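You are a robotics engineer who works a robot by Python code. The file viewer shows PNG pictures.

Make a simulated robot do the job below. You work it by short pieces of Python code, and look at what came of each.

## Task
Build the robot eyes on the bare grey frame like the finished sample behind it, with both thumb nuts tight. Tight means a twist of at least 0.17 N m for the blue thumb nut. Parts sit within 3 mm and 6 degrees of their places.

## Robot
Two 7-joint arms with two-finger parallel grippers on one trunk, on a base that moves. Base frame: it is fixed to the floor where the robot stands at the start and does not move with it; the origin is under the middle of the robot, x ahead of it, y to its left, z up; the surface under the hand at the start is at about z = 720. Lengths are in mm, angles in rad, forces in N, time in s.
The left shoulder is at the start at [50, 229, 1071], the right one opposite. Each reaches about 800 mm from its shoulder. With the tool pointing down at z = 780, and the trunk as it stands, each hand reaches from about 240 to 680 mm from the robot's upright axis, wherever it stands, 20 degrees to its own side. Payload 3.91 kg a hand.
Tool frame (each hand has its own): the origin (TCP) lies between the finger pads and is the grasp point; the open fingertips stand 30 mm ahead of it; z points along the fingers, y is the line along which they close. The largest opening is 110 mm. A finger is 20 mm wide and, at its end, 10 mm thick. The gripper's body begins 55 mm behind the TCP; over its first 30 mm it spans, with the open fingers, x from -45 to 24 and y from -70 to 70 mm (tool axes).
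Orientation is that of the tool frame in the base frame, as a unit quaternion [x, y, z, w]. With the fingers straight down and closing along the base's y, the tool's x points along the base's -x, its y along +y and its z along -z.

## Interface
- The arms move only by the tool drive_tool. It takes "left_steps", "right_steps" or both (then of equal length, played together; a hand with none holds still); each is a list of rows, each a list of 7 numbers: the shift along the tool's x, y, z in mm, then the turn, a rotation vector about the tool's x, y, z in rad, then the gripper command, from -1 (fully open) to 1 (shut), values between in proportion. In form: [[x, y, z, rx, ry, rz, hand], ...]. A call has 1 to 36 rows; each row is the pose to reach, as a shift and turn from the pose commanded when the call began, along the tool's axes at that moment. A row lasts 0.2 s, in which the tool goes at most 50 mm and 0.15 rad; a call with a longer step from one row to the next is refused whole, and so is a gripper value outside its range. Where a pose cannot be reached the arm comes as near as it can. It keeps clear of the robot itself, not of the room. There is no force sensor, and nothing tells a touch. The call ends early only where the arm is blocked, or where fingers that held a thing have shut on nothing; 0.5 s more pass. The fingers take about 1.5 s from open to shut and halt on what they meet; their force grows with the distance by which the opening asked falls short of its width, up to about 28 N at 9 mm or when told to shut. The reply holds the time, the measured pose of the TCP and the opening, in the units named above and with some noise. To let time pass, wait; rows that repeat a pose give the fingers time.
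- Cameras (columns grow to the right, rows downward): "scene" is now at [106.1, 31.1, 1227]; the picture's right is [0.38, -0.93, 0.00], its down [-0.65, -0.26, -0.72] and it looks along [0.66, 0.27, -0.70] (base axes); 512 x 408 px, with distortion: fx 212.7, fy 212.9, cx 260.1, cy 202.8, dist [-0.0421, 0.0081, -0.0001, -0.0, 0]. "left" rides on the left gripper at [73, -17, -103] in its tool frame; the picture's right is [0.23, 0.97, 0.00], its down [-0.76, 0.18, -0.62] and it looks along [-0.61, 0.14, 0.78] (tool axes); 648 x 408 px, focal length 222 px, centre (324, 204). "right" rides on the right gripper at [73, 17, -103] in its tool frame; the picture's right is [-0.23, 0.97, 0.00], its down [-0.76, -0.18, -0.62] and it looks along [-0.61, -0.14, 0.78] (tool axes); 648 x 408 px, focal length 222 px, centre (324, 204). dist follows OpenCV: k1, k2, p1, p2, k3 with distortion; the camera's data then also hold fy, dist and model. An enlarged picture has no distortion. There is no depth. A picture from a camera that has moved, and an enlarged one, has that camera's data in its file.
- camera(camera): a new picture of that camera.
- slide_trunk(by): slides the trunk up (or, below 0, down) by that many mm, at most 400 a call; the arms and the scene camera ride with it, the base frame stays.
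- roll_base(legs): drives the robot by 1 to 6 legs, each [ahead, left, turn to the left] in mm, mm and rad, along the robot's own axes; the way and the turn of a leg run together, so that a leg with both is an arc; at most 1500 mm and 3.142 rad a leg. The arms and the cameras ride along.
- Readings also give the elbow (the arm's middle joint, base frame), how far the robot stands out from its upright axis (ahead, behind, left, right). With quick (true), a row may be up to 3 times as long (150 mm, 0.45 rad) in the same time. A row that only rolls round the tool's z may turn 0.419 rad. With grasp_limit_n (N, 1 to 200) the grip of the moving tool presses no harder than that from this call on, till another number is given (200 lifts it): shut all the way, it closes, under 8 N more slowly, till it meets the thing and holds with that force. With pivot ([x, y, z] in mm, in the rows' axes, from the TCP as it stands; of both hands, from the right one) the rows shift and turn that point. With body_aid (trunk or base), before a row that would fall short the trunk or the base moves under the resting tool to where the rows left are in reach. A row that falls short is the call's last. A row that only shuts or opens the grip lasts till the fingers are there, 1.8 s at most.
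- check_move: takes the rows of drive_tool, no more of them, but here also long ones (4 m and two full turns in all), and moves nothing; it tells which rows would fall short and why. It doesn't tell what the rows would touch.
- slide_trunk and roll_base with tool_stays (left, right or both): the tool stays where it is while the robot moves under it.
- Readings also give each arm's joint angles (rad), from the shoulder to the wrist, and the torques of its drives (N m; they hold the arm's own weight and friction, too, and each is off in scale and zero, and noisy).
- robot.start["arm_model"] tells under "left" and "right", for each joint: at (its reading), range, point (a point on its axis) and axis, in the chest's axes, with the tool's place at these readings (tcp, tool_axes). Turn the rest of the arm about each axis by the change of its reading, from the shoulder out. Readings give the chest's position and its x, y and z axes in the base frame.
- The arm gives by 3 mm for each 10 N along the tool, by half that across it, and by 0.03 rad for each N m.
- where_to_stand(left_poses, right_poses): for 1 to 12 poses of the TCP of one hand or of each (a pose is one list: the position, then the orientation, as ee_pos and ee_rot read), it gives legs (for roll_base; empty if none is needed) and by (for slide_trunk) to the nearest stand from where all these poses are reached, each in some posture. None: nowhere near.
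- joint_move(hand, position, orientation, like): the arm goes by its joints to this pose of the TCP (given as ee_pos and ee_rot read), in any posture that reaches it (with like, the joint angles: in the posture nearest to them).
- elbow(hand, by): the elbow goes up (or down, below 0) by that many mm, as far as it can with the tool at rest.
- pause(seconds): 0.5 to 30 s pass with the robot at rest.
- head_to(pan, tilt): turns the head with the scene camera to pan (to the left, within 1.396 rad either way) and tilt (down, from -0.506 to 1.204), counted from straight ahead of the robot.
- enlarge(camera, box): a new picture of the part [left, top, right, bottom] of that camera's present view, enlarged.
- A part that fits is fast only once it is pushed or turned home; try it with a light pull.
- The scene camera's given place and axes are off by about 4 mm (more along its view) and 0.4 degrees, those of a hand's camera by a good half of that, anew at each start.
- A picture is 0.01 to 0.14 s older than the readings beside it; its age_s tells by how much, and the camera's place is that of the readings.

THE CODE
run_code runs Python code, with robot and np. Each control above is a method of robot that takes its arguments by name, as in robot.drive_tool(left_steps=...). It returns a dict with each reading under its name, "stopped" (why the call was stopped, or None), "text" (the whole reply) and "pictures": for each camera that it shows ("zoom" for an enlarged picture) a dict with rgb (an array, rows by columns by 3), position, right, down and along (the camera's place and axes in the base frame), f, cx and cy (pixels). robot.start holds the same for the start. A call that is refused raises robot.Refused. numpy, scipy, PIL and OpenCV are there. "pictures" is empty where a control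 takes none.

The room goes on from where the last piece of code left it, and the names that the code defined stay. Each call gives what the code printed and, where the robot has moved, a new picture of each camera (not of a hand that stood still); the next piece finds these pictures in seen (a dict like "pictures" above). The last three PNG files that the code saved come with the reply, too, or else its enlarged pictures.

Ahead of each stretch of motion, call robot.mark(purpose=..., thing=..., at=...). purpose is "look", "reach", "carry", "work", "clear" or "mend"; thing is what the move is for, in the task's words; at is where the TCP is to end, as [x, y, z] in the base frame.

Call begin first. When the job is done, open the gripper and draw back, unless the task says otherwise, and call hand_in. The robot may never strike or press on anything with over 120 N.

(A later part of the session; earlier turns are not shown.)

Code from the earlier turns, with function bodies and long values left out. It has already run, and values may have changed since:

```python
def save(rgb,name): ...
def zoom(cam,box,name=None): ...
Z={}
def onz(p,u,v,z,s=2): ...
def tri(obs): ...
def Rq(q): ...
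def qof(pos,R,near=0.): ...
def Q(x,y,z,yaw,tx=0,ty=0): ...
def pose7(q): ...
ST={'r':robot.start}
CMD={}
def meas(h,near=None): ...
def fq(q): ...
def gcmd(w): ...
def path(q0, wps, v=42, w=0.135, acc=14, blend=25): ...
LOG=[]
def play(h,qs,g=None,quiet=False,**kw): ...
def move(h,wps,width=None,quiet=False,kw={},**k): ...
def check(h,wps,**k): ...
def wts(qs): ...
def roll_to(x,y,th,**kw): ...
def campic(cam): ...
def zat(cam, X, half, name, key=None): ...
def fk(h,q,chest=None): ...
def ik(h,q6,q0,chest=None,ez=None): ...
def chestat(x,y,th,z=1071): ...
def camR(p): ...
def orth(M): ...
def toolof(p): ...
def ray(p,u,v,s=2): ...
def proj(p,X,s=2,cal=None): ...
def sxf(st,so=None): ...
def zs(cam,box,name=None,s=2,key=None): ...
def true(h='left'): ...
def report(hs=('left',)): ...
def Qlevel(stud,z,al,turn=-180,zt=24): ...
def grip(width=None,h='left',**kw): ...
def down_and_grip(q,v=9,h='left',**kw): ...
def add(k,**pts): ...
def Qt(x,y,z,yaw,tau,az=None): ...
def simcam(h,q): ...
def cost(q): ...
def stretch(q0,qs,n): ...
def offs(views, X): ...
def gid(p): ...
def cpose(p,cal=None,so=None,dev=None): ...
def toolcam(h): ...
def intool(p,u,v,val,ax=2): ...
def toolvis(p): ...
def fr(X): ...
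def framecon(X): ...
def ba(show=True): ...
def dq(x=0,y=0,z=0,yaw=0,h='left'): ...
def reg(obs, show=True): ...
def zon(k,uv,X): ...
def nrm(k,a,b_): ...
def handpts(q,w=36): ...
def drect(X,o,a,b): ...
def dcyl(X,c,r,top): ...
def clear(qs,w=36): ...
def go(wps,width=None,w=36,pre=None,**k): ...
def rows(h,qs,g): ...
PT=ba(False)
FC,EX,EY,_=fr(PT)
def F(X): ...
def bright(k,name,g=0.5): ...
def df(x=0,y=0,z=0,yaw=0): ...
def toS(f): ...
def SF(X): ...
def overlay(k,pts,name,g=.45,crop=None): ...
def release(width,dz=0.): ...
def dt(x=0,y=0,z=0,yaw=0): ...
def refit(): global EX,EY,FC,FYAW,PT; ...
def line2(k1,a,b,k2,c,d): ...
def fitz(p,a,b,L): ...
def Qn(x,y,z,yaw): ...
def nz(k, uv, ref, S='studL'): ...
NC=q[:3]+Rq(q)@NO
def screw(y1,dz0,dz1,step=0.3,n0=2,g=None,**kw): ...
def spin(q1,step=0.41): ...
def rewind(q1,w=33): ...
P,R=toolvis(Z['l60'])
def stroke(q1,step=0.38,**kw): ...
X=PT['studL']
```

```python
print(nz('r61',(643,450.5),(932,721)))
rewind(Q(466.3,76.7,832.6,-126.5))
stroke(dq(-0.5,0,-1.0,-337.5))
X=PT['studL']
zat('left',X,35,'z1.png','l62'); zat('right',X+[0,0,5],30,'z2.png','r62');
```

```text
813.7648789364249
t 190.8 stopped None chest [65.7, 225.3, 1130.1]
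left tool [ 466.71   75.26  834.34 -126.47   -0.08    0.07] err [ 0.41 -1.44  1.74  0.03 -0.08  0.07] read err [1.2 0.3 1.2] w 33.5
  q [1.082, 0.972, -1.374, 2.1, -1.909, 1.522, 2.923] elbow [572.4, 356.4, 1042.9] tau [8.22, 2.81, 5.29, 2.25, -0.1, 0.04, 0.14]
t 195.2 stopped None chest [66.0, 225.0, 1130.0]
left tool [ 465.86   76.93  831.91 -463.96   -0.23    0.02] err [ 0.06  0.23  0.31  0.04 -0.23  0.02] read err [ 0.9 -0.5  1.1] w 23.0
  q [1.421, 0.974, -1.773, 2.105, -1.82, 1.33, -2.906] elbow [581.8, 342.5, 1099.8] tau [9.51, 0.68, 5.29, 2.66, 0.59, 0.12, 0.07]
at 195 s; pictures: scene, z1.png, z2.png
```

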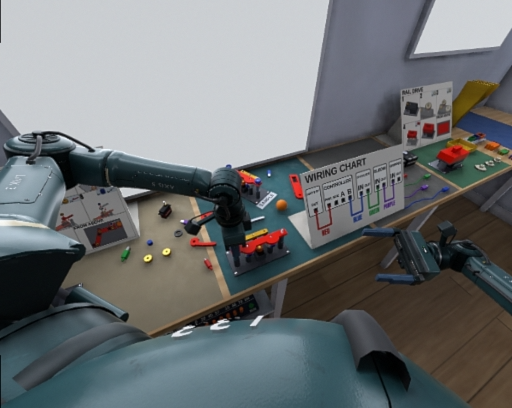

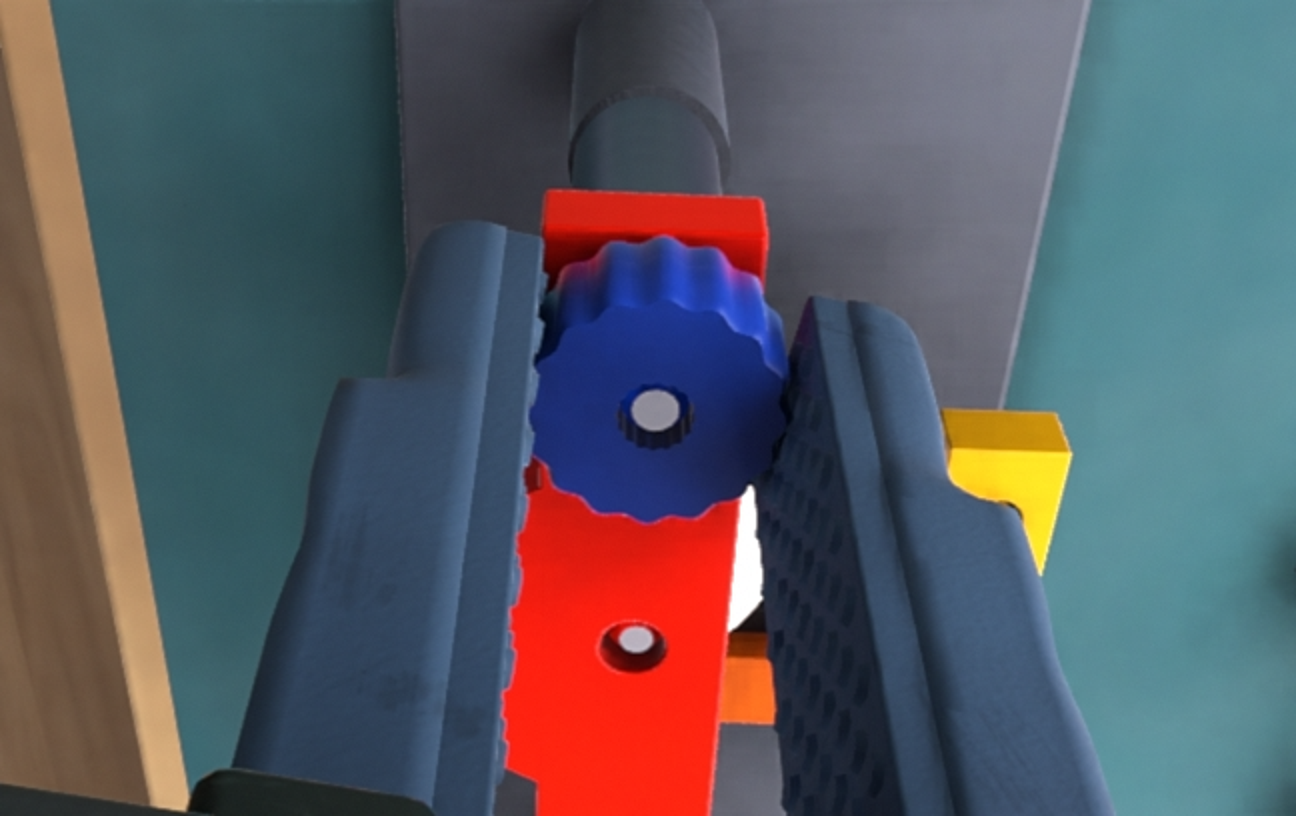

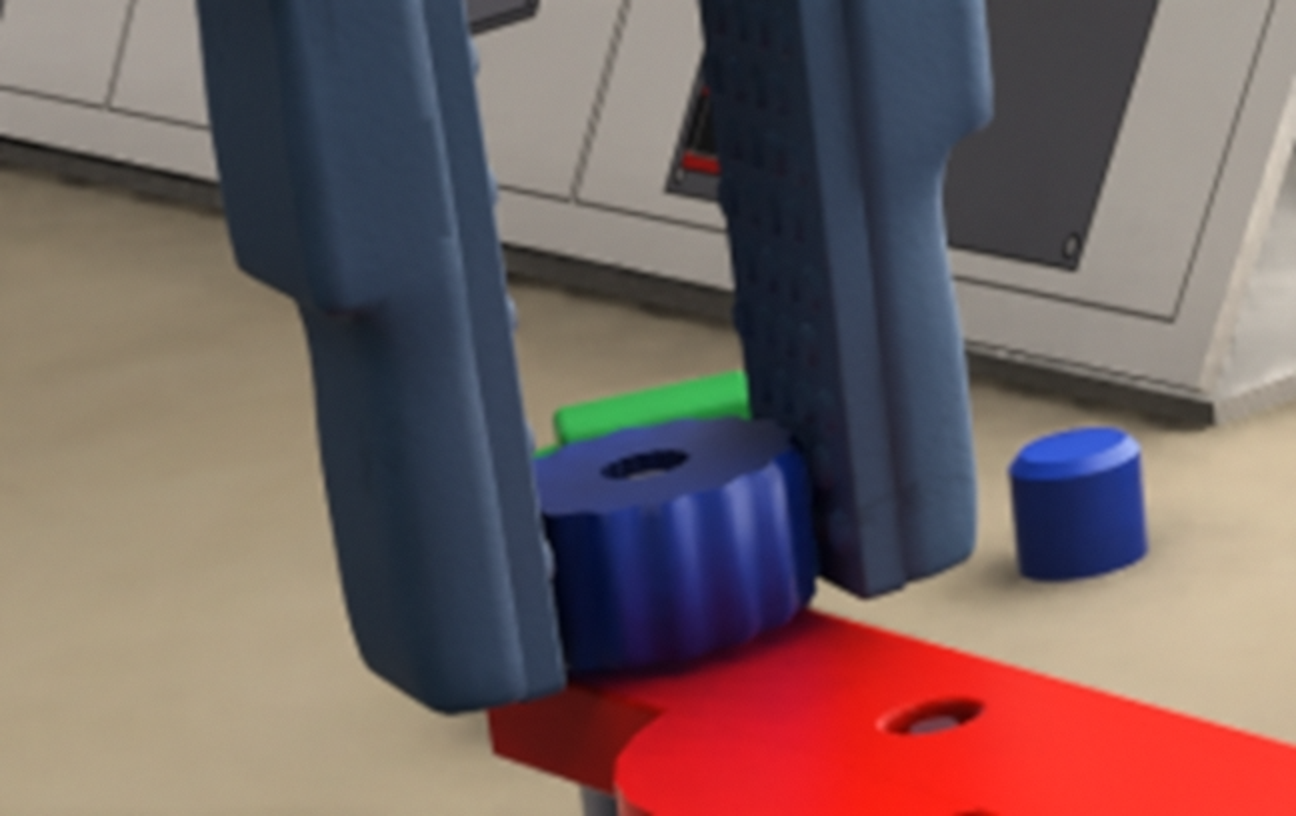

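```python
print(nz('r62',(644.5,464),(933,722)))
r=robot.camera(camera='left'); print([k for k in r])
def tau7(n=12):
    T=np.array([robot.camera(camera='left')['left_joint torques'] for _ in range(n)]); return T[:,6].mean(),T[:,6].std()
if 'left_joint torques' in r: print(tau7())
zat('right',PT['nutR']-[0,0,5],18,'z1.png','r62n'); zat('right',PT['studL']-[0,0,6],16,'z2.png','r62z'); bright('r62z','z2.png',0.55)
```

```text
812.9142003926898
['stopped', 'text', 'taken', 'pictures']
at 195 s; pictures: z1.png, z2.png
```

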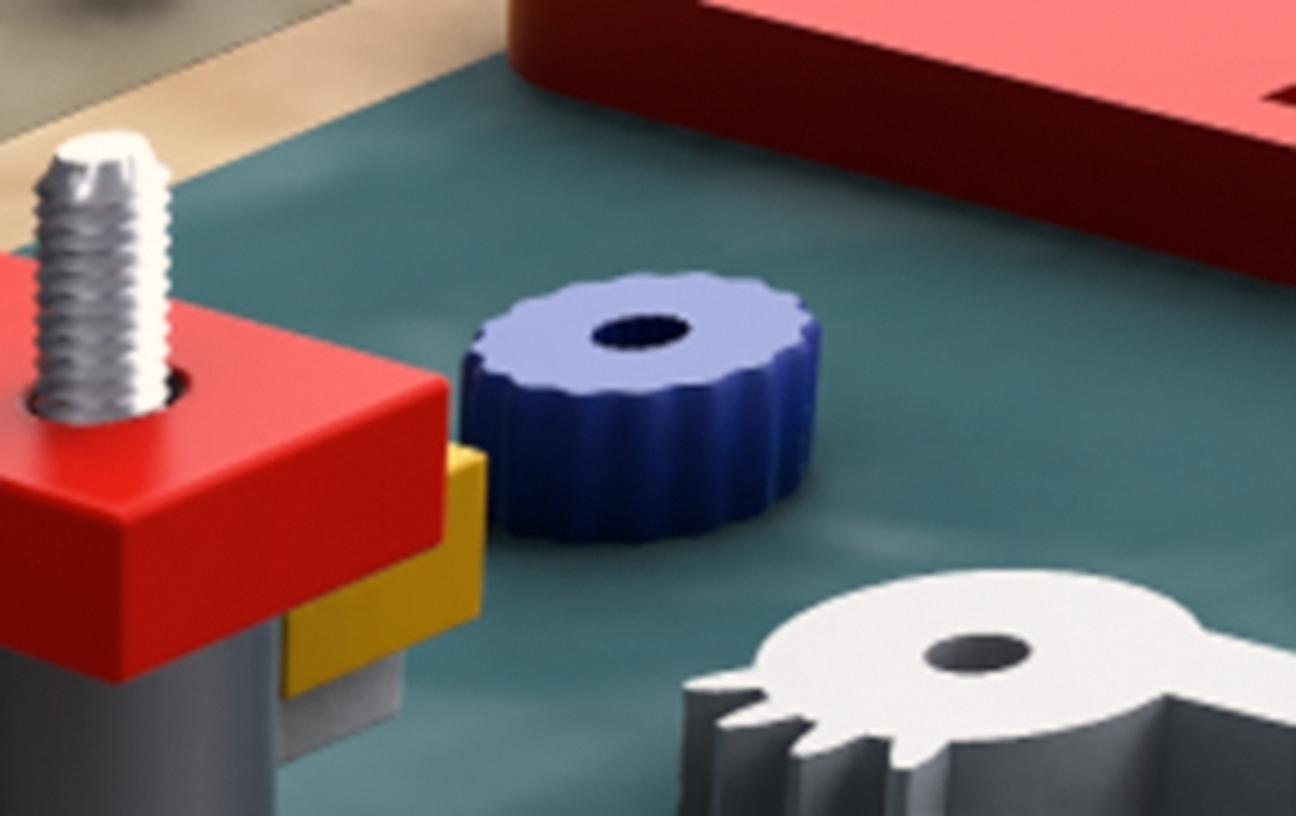

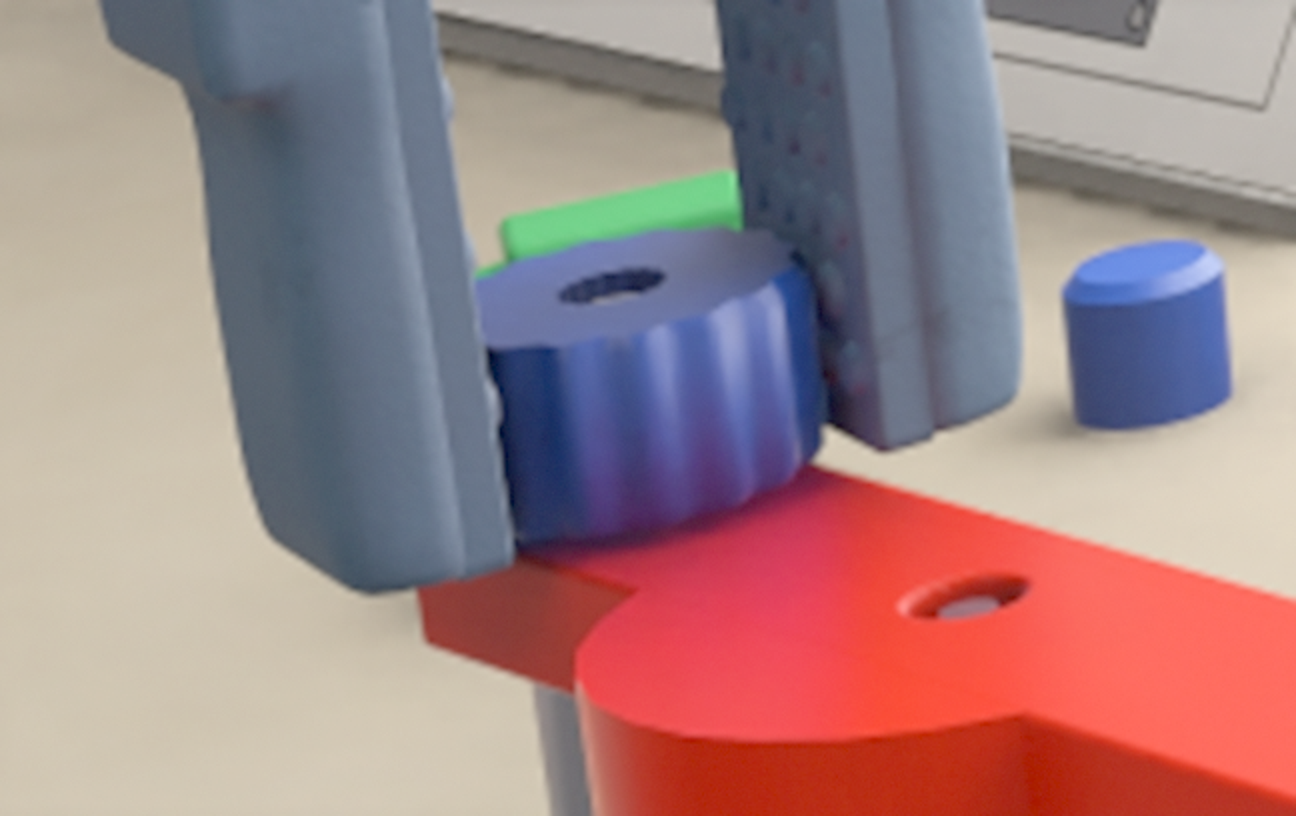

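```python
o,d=ray(Z['r62n'],641,332); u=np.r_[d[:2]/np.hypot(*d[:2]),0]; E=PT['nutR']-11.4*u
print('nut height',zon('r62n',(638,392),E)-zon('r62n',(634,543),E))
o,d=ray(Z['r55'],628,247); u=np.r_[d[:2]/np.hypot(*d[:2]),0]; E=PT['studL']-12.2*u
print('nut height',zon('r55',(634,284),E)-zon('r55',(652,449),E))
print('stud above brow R',zon('r62n',(103,146),PT['studR'])-zon('r62n',(106,394),PT['studR']))
print('brow top in nz',nz('r55',(667,637),(934,722)),'nut top now',nz('r62z',(611,287),(968,608)))
print([ (r['t'],r['left_joint torques'][6]) for h,c,r in LOG[-25:]])
```

```text
nut height 10.733655208671848
nut height 11.067914369592813
stud above brow R 11.377886021416657
brow top in nz 800.5381771226839 nut top now 813.0582555874688
[(126.2, 0.12), (131.8, 0.13), (134.3, 0.09), (140.3, 0.18), (141.5, 0.09), (143.2, 0.17), (144.1, 0.14), (150.1, 0.16), (151.9, 0.09), (155.9, 0.06), (157.2, 0.18), (158.4, 0.14), (160.2, 0.22), (161.0, 0.1), (165.6, 0.15), (167.5, 0.1), (171.5, 0.1), (172.5, 0.12), (173.4, 0.18), (176.2, 0.09), (178.3, 0.1), (182.3, 0.11), (186.7, 0.13), (190.8, 0.14), (195.2, 0.07)]
at 195 s; pictures: none, as the robot has not moved
```

```python
rewind(Q(466.3,76.9,832.6,-126.5))
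stroke(dq(-0.3,-0.2,-0.9,-337.5),grasp_limit_n=16)
X=PT['studL']
zat('left',X,35,'z1.png','l63'); zat('right',PT['studL']-[0,0,6],16,'z2.png','r63z'); bright('r63z','z2.png',0.55)
```

```text
t 199.3 stopped None chest [65.8, 225.2, 1130.1]
left tool [ 466.81   75.4   834.02 -126.22   -0.15    0.07] err [ 0.51 -1.5   1.42  0.28 -0.15  0.07] read err [ 1.4 -1.   2.3] w 32.4
  q [1.072, 0.969, -1.36, 2.101, -1.915, 1.531, 2.927] elbow [571.2, 358.3, 1043.7] tau [8.62, 3.0, 5.36, 2.52, -0.08, 0.0, 0.14]
t 203.7 stopped None chest [65.8, 225.4, 1129.8]
left tool [ 466.43   76.    833.33 -464.16   -0.03   -0.17] err [ 0.43 -0.7   1.63 -0.16 -0.03 -0.17] read err [1.4 0.8 2. ] w 22.2
  q [1.429, 0.969, -1.78, 2.101, -1.813, 1.333, -2.909] elbow [583.8, 347.2, 1098.4] tau [8.49, -0.64, 4.47, 2.46, 0.36, -0.45, 0.07]
at 204 s; pictures: scene, z1.png, z2.png
```

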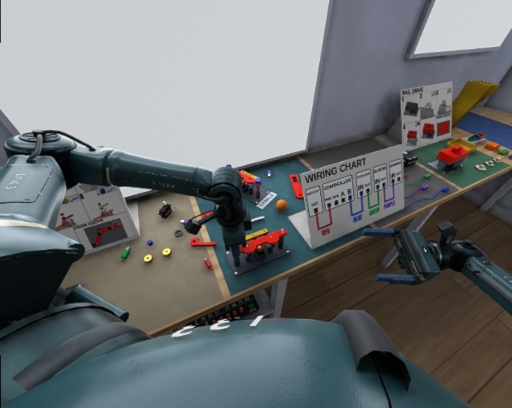

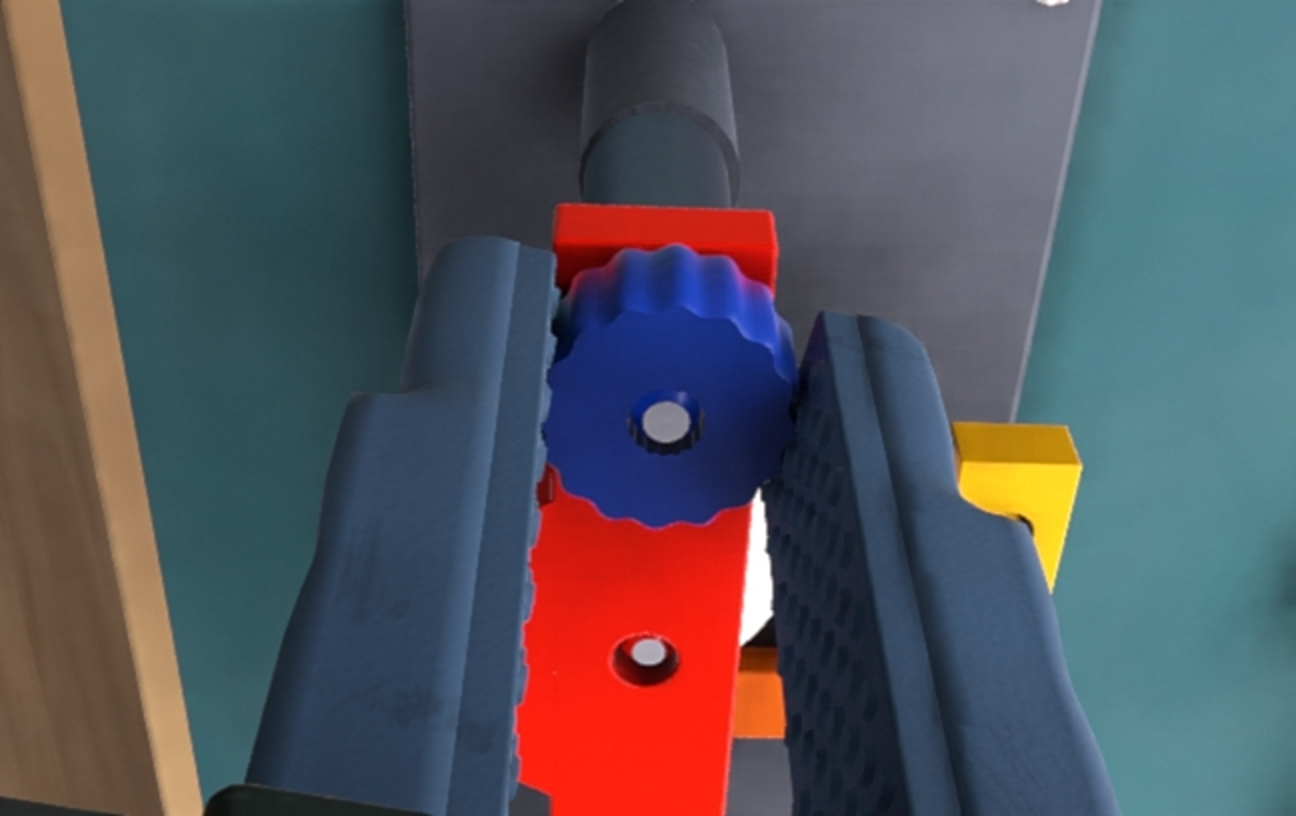

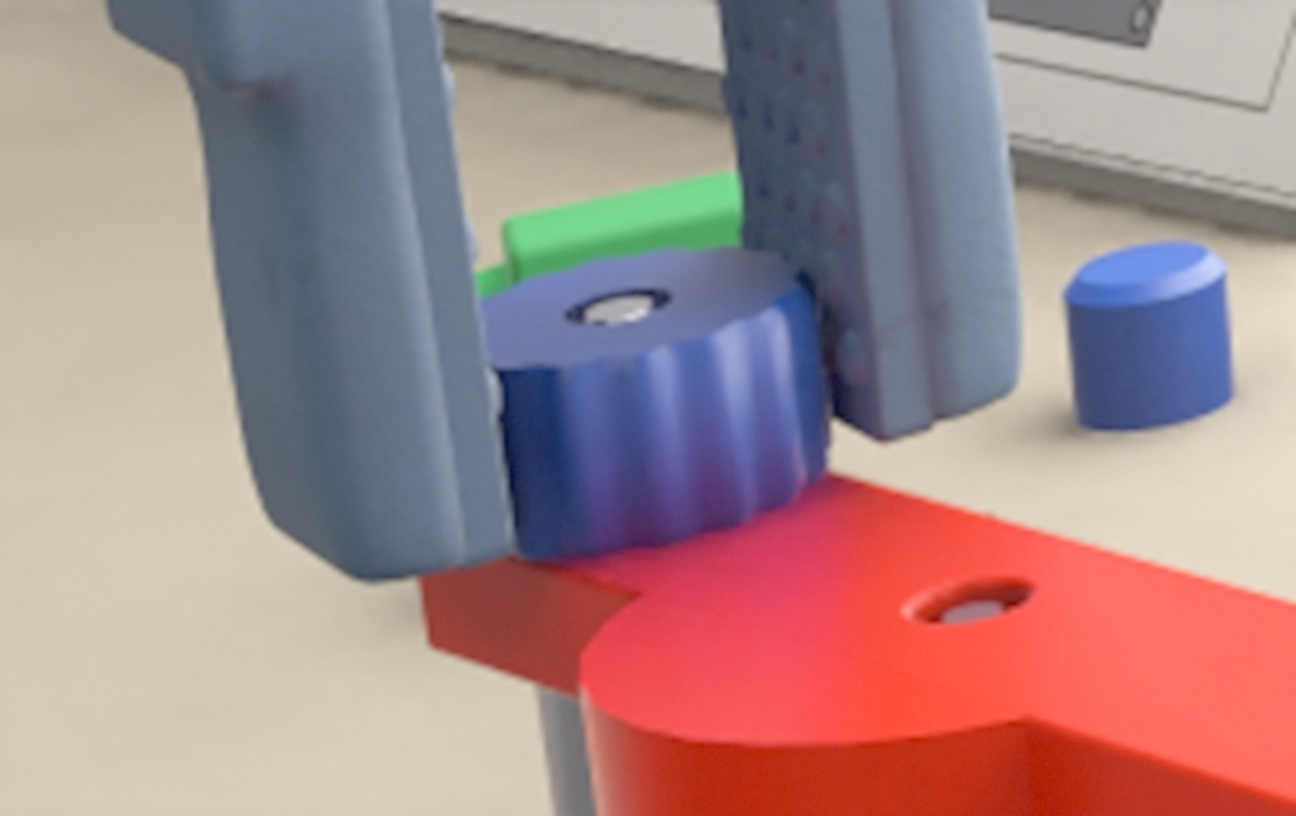

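```python
print(nz('r63z',(618,306.5),(973,611)))
rewind(Q(466.2,76.9,832.3,-216.5))
stroke(dq(0,0,-0.2,-67.5),step=0.3,grasp_limit_n=200)
def t7(): return ST['r']['left_joint torques'][6]
for i in range(7):
    if t7()<-0.02: break
    play('left',spin(dq(0,0,-0.06,-22.5),0.2))
X=PT['studL']
zat('left',X,35,'z1.png','l64'); zat('right',PT['studL']-[0,0,6],16,'z2.png','r64z'); bright('r64z','z2.png',0.55)
```

```text
812.0887873604204
t 207.0 stopped None chest [65.8, 225.3, 1130.0]
left tool [ 465.81   75.8   834.26 -216.45   -0.2    -0.11] err [-0.39 -1.1   1.96  0.05 -0.2  -0.11] read err [0.8 0.5 1.9] w 33.5
  q [1.192, 0.979, -1.501, 2.101, -1.878, 1.464, 1.375] elbow [574.7, 353.8, 1062.1] tau [9.25, 2.83, 5.47, 2.23, -0.09, -0.16, 0.06]
t 209.1 stopped None chest [67.0, 225.7, 1131.8]
left tool [ 466.81   77.31  833.46 -283.73   -0.03    0.05] err [ 0.61  0.41  1.36  0.27 -0.03  0.05] read err [1.5 0.9 1.7] w 22.6
  q [1.257, 0.979, -1.581, 2.098, -1.859, 1.428, 0.209] elbow [578.8, 350.0, 1073.1] tau [9.11, 0.62, 5.47, 3.53, 0.61, -0.57, 0.06]
t 210.1 stopped None chest [66.7, 225.4, 1131.8]
left tool [ 466.27   77.2   834.19 -306.39   -0.18    0.17] err [ 0.07  0.3   2.15  0.11 -0.18  0.17] read err [1.2  0.6  1.76] w 22.7
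  q [1.271, 0.981, -1.599, 2.1, -1.855, 1.415, -0.185] elbow [579.1, 352.1, 1074.8] tau [9.03, 1.89, 5.78, 2.51, -0.23, -0.16, -0.01]
t 210.9 stopped None chest [66.5, 225.7, 1131.8]
left tool [ 466.3    77.21  834.15 -328.46   -0.25    0.23] err [ 0.1   0.31  2.17  0.54 -0.25  0.23] read err [0.8  0.6  1.72] w 21.3
  q [1.283, 0.981, -1.613, 2.098, -1.85, 1.407, -0.569] elbow [580.5, 350.4, 1074.6] tau [9.94, 2.01, 5.76, 1.75, -0.71, 0.0, -0.11]
at 211 s; pictures: scene, left, z1.png, z2.png
```

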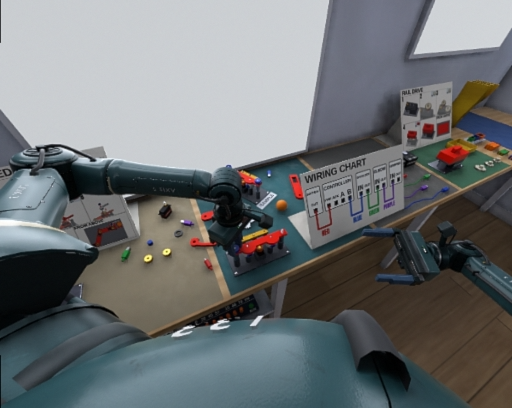

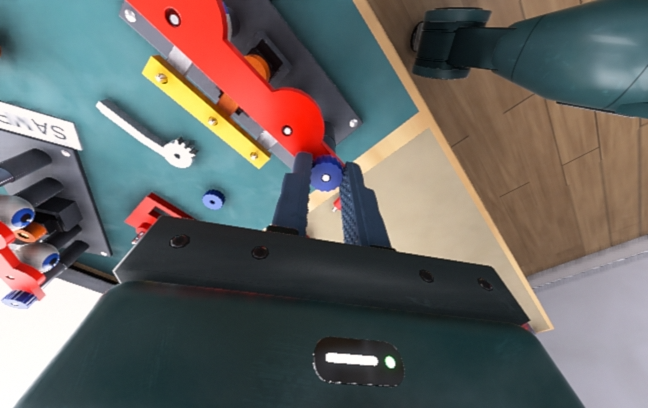

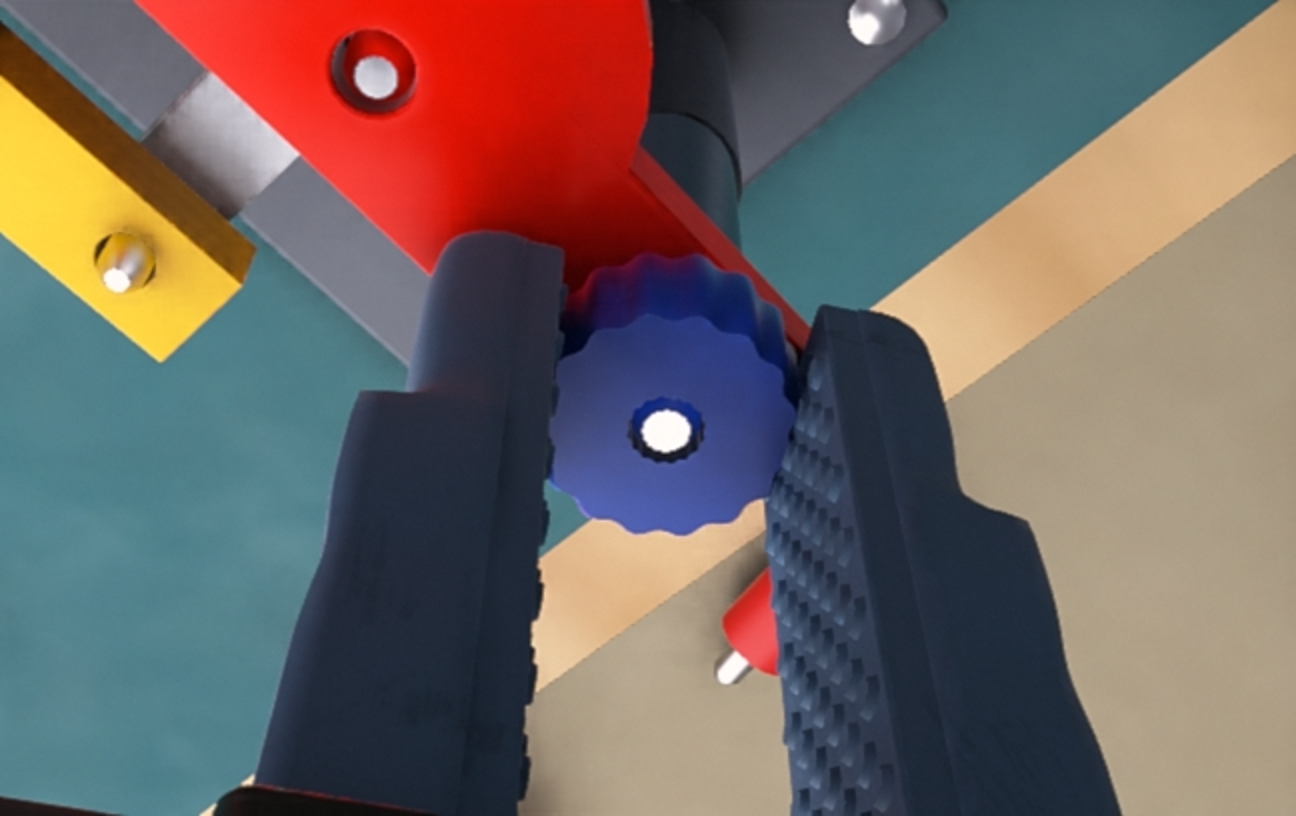

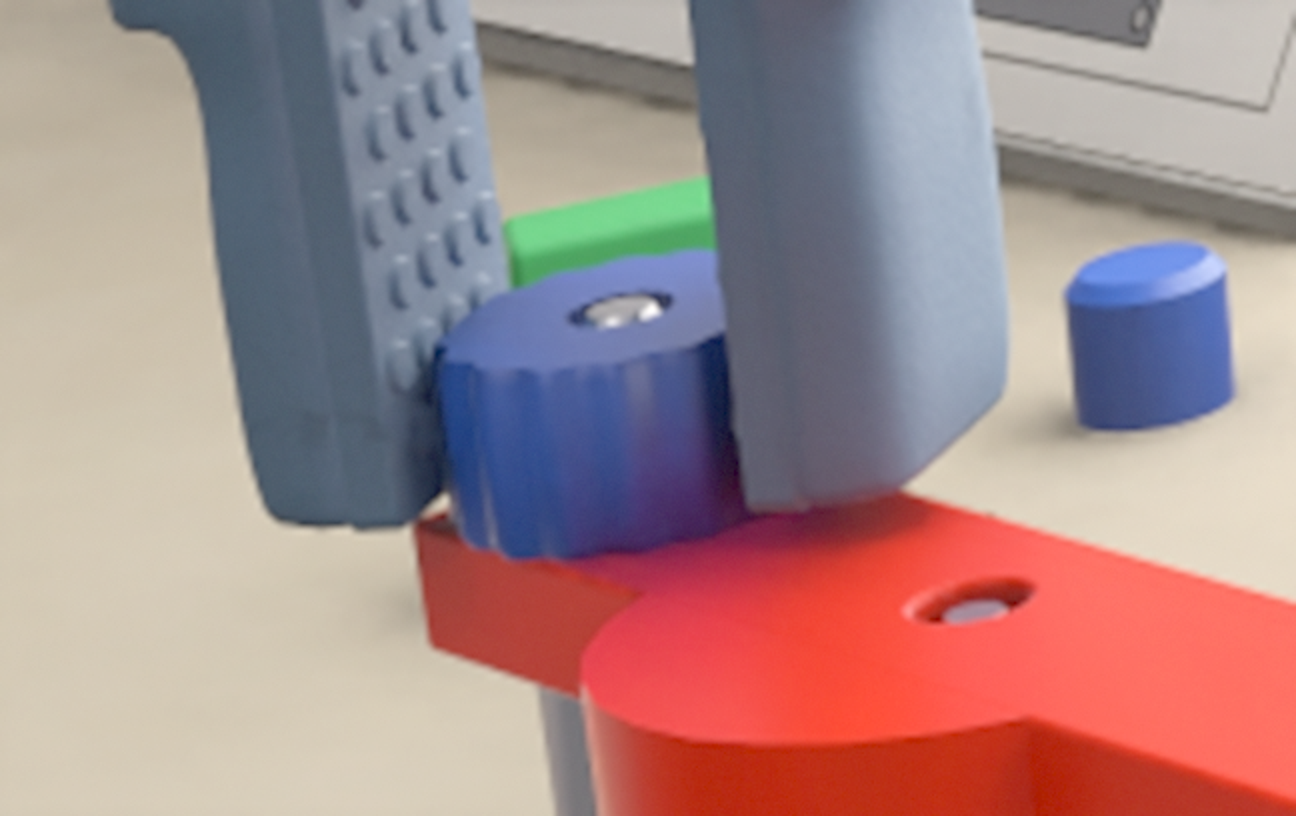

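```python
def ridge(k,c,RID,zt):
    p=Z[k]; c=intool(p,*c,zt); pts=np.array([intool(p,*uv,zt) for uv in RID])-c
    a=np.arctan2(pts[:,1],pts[:,0]); m=np.degrees(np.angle(np.exp(16j*a).mean()))/16%22.5
    print(k,'centre',c,'r %.2f'%np.hypot(pts[:,0],pts[:,1]).mean(),'phase %.1f'%m); return m
ridge('l63',(666,422),[(628,310),(679,306),(731,320),(773,349),(708,524),(659,529),(609,519)],21.3)
ridge('l64',(666,430),[(602,329),(649,314),(701,316),(749,338),(729,522),(681,535),(631,531),(585,512)],22.2)
T=[robot.pause(seconds=0.5)['left_joint torques'][6] for _ in range(3)]; print(T)
```

```text
l63 centre [ 0.24 -0.05 21.3 ] r 11.42 phase 14.1
l64 centre [-1.52  0.03 22.2 ] r 11.40 phase 2.4
[0.03, -0.04, 0.14]
at 212 s; pictures: scene
```

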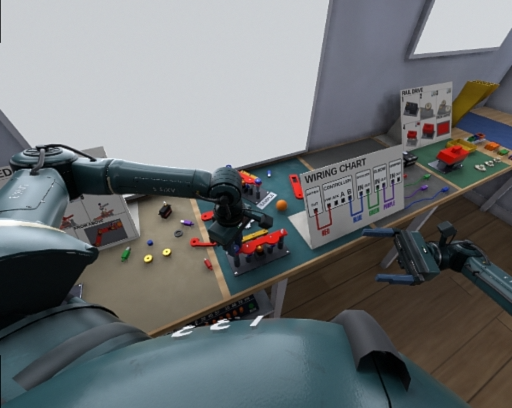

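```python
play('left',spin(dq(0,0,-0.3,-20),0.2))
X=PT['studL']
zat('left',X,35,'z1.png','l65'); zat('right',PT['studL']-[0,0,6],16,'z2.png','r65z'); bright('r65z','z2.png',0.55)
```

```text
t 213.4 stopped None chest [66.8, 225.6, 1132.0]
left tool [ 466.6    76.15  834.13 -348.01   -0.01    0.14] err [ 0.4  -0.75  2.45  0.99 -0.01  0.14] read err [1.   1.   2.02] w 21.8
  q [1.311, 0.979, -1.646, 2.1, -1.847, 1.395, -0.901] elbow [582.2, 347.9, 1083.2] tau [10.0, 1.86, 5.35, 2.03, -0.18, -0.15, -0.37]
at 213 s; pictures: scene, left, z1.png, z2.png
```

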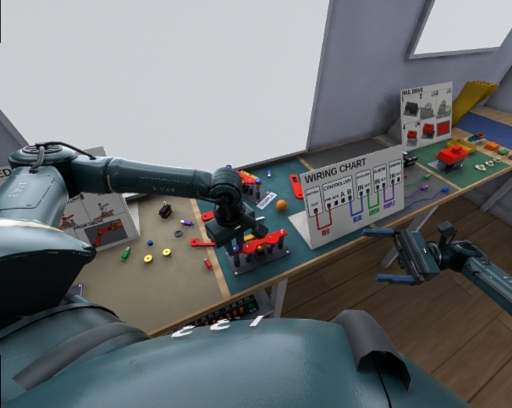

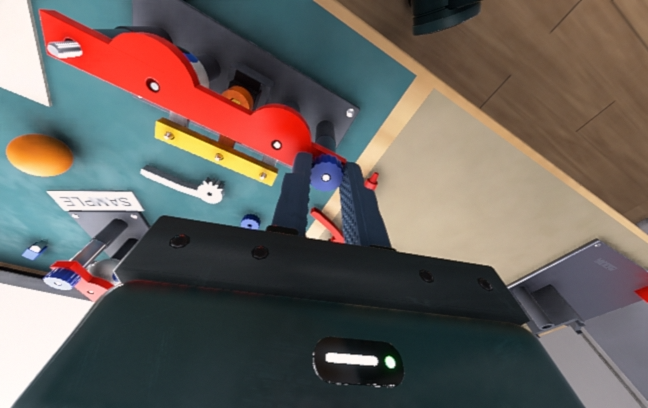

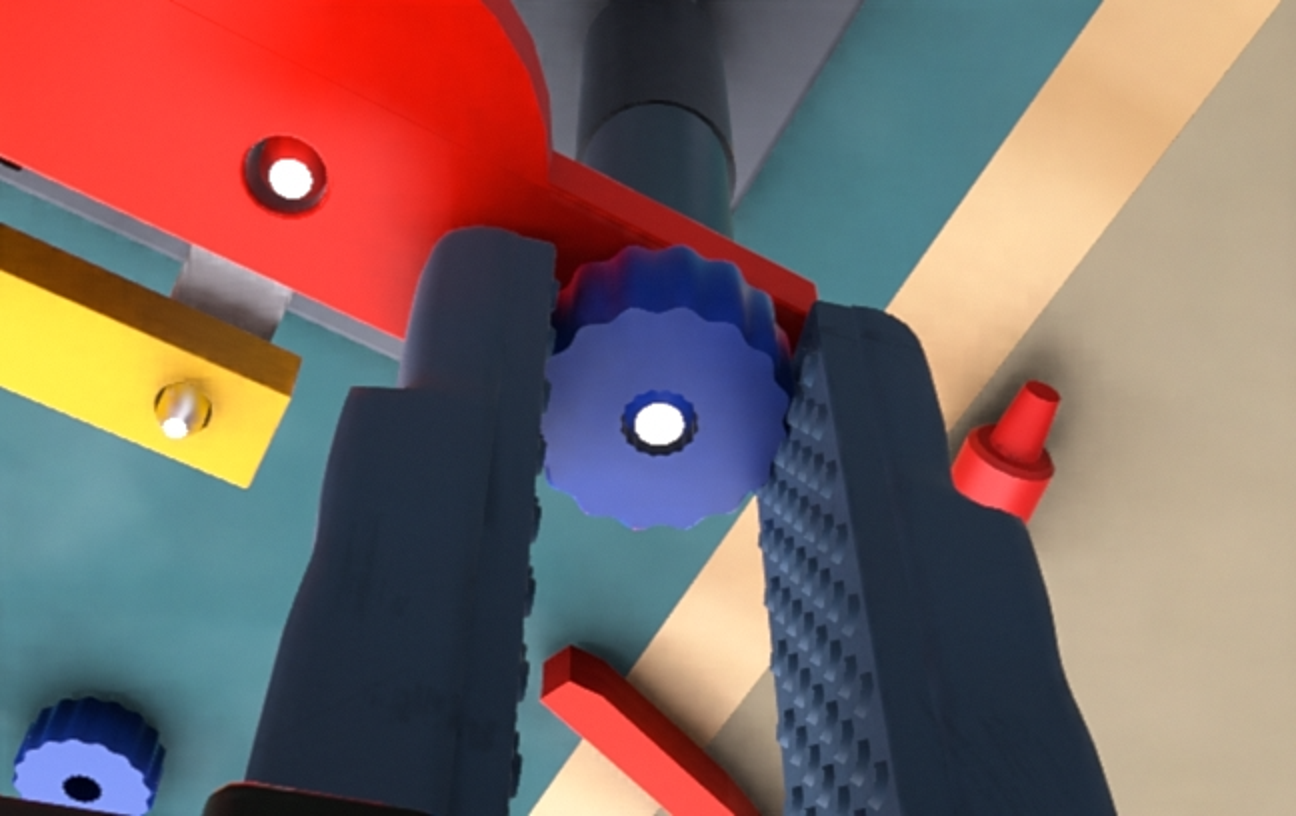

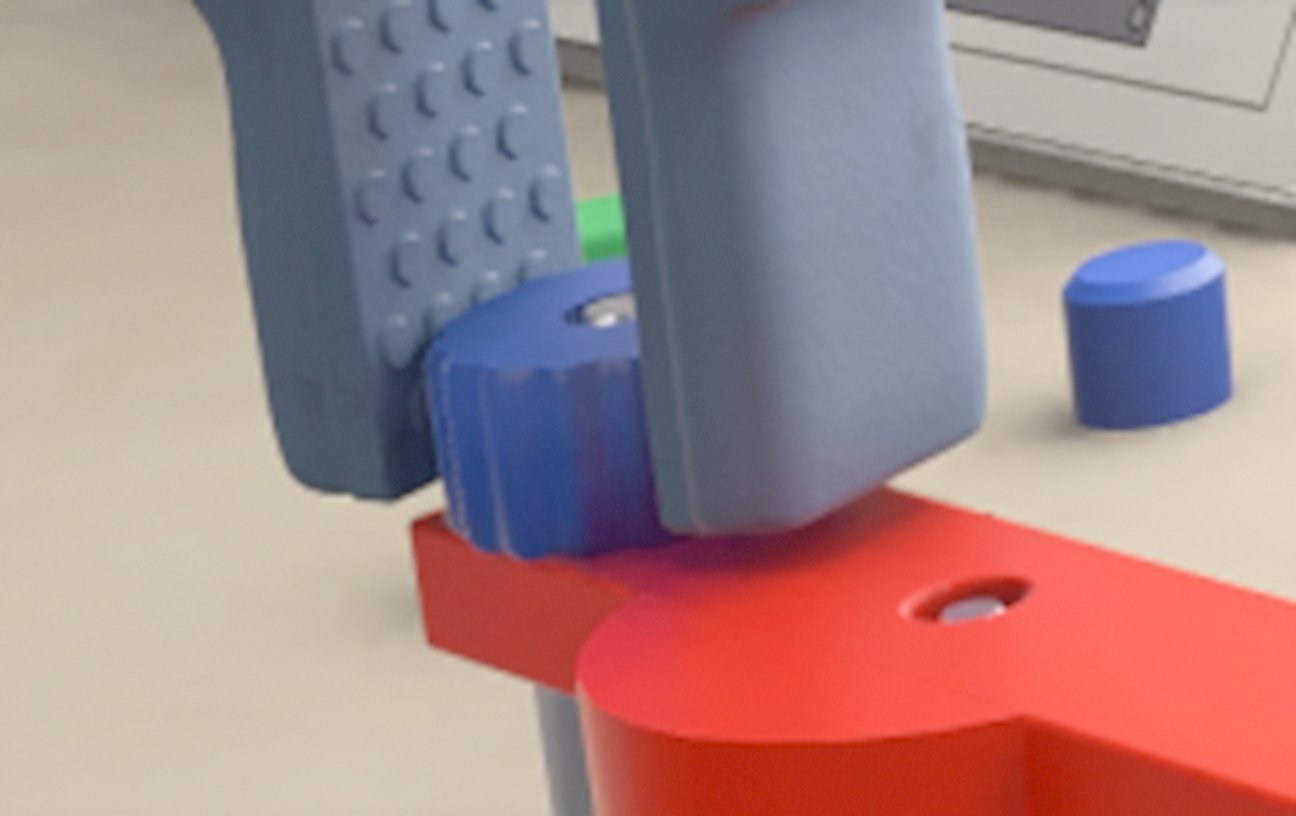

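```python
ridge('l65',(659,423),[(590,324),(637,308),(689,307),(738,328),(726,513),(680,529),(629,526),(583,508)],22.2)
from PIL import Image,ImageDraw
t=true('left'); hp=handpts(t)[0]
zat('scene',t[:3]+[0,0,100],130,'z1.png','s65h'); zat('right',t[:3]+[0,0,70],110,'z2.png','r65h')
for k,n in (('s65h','z1.png'),('r65h','z2.png')):
    im=Image.open(n); d=ImageDraw.Draw(im)
    for i,X in enumerate(hp[:32]):
        u,v=proj(Z[k],X); d.ellipse([u-4,v-4,u+4,v+4],fill='yellow' if i>=24 else 'cyan')
    im.save(n)
zat('scene',[500,-150,870],150,'z3.png','s65c')
im=Image.open('z3.png'); d=ImageDraw.Draw(im); up=EX*0.54+[0,0,1]
for a in (0,50,100,150):
    for b in np.linspace(0,213,8):
        u,v=proj(Z['s65c'],np.array([409,-153,720])-EY*a+up*b); d.ellipse([u-3,v-3,u+3,v+3],fill='magenta')
im.save('z3.png')
```

```text
l65 centre [-1.19 -0.   22.2 ] r 11.38 phase 0.1
at 213 s; pictures: z1.png, z2.png, z3.png
```

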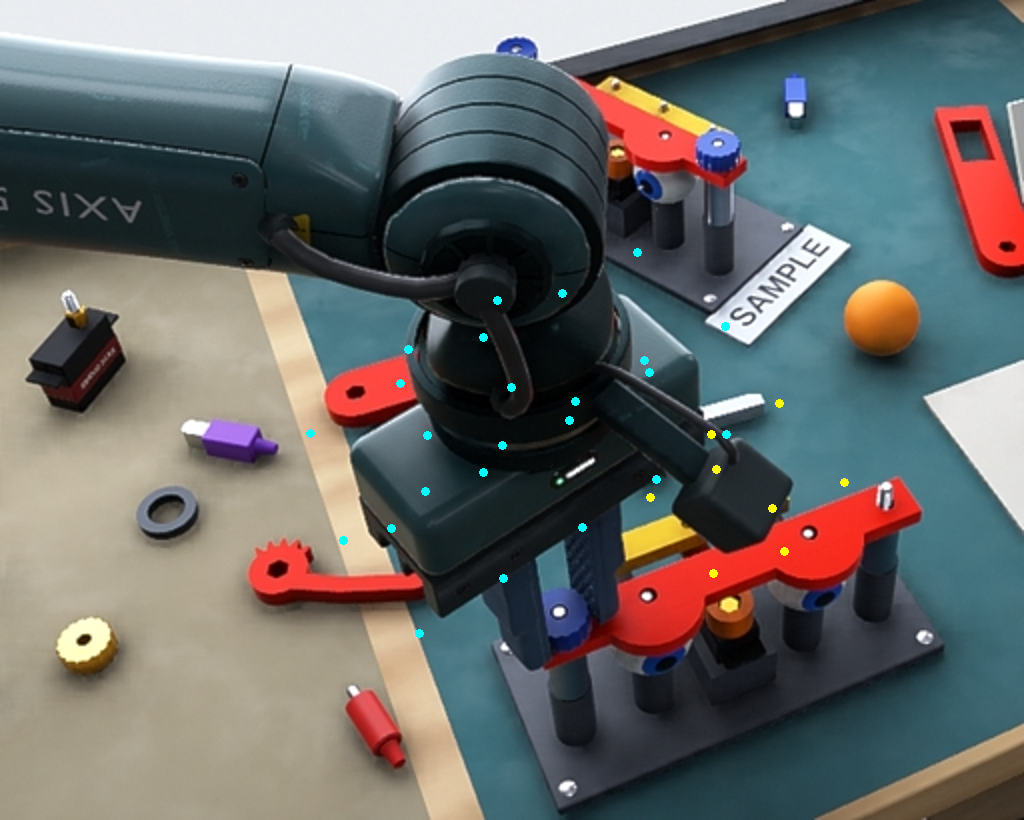

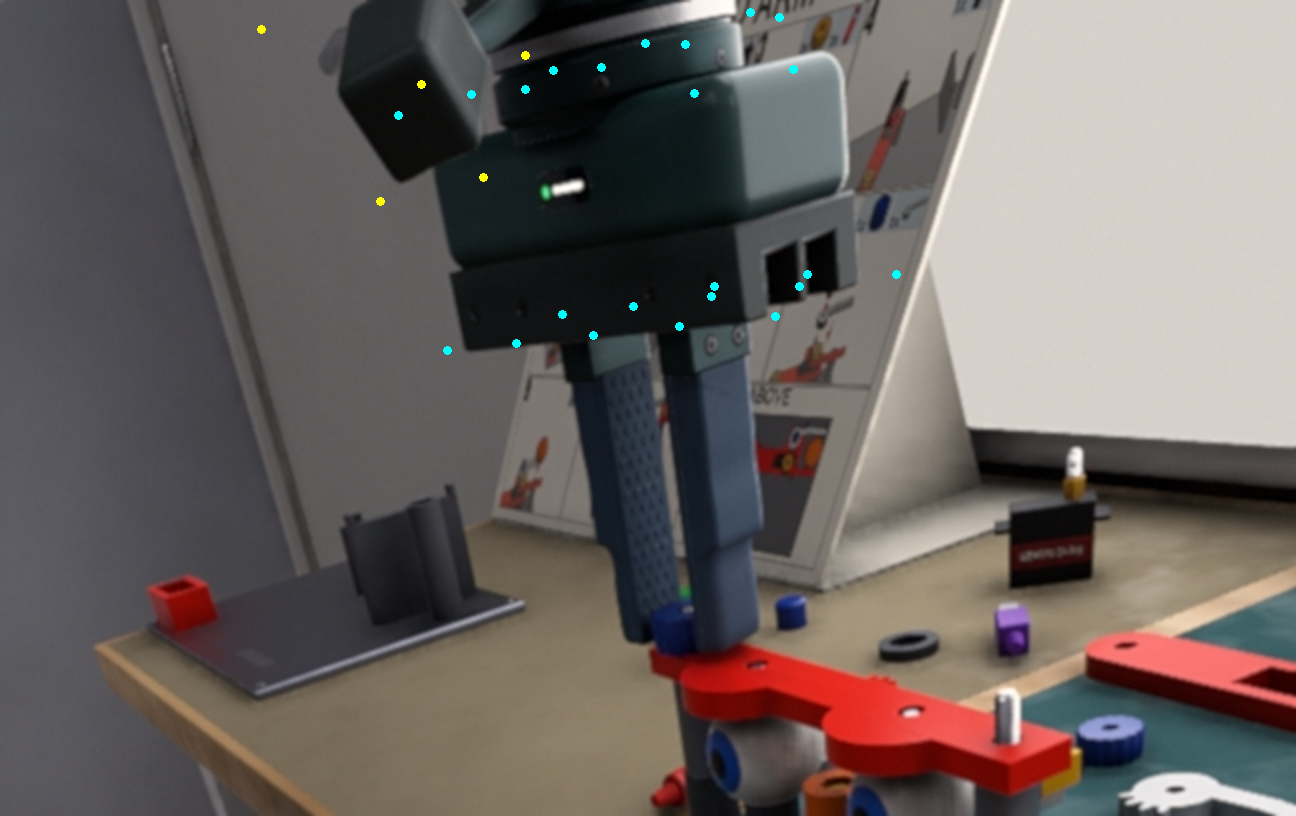

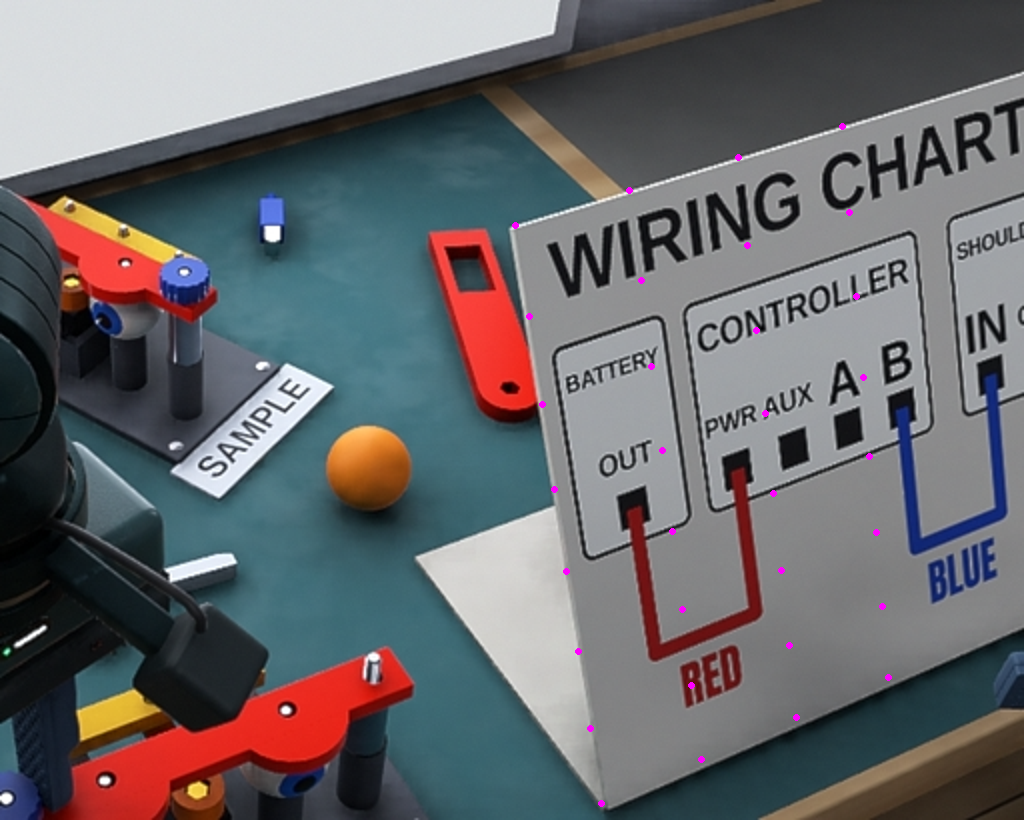

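```python
robot.mark(purpose='clear',thing='blue thumb nut',at=[466.2,76.9,865])
release(42)
zat('left',PT['studL'],35,'z3.png','l66a'); print(fq(true('left')))
robot.mark(purpose='reach',thing='blue thumb nut',at=[619.4,41.7,751])
# ridge phase of the second nut, from an earlier picture
p=Z['l55w']; c=onz(p,1169.5,202.5,730.3); pts=np.array([onz(p,*uv,730.3) for uv in [(1239,155),(1241,180),(1231,210),(1213,237),(1187,257),(1159,268),(1133,269),(1229,140)]])-c
a=np.arctan2(pts[:,1],pts[:,0]); ph=np.degrees(np.angle(np.exp(16j*a).mean()))/16%22.5; print(c,np.degrees(a)%22.5,ph)
yw=ph+11.25-22.5*11; print(yw)
nx,ny=619.4-0.6,41.7
go([dq(0,0,32),Q(560,55,850,(2*yw-349)/3),Q(nx,ny,800,yw),Q(nx,ny,772,yw)],w=42,v=[16,42,42,9],blend=14)
X=PT['nutR']
zat('left',X,35,'z1.png','l66'); zat('right',X+[0,0,10],35,'z2.png','r66');
```

```text
[ 466.18   76.08  833.56 -348.99   -0.07    0.17]
[619.55  41.69 730.3 ] [ 1.01 22.36 19.53 19.11 19.43 19.54 19.03 19.76] 20.218132847451354
-216.03186715254864
clear: poster 242 chart 116 studs 12 jig 382 sample 89 minz 742
23 every row is in reach
t 219.0 stopped None chest [65.8, 225.0, 1130.2]
left tool [ 617.65   41.48  773.76 -216.12   -0.44   -0.18] err [-1.15 -0.22  1.76 -0.09 -0.44 -0.18] read err [0.9 1.2 1.8] w 41.7
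  q [1.194, 0.885, -1.545, 1.461, -1.784, 1.276, 0.853] elbow [575.0, 325.3, 1054.7] tau [11.8, 3.76, 5.53, 1.9, -0.11, -0.1, 0.12]
at 219 s; pictures: scene, left, z3.png, z1.png, z2.png
```

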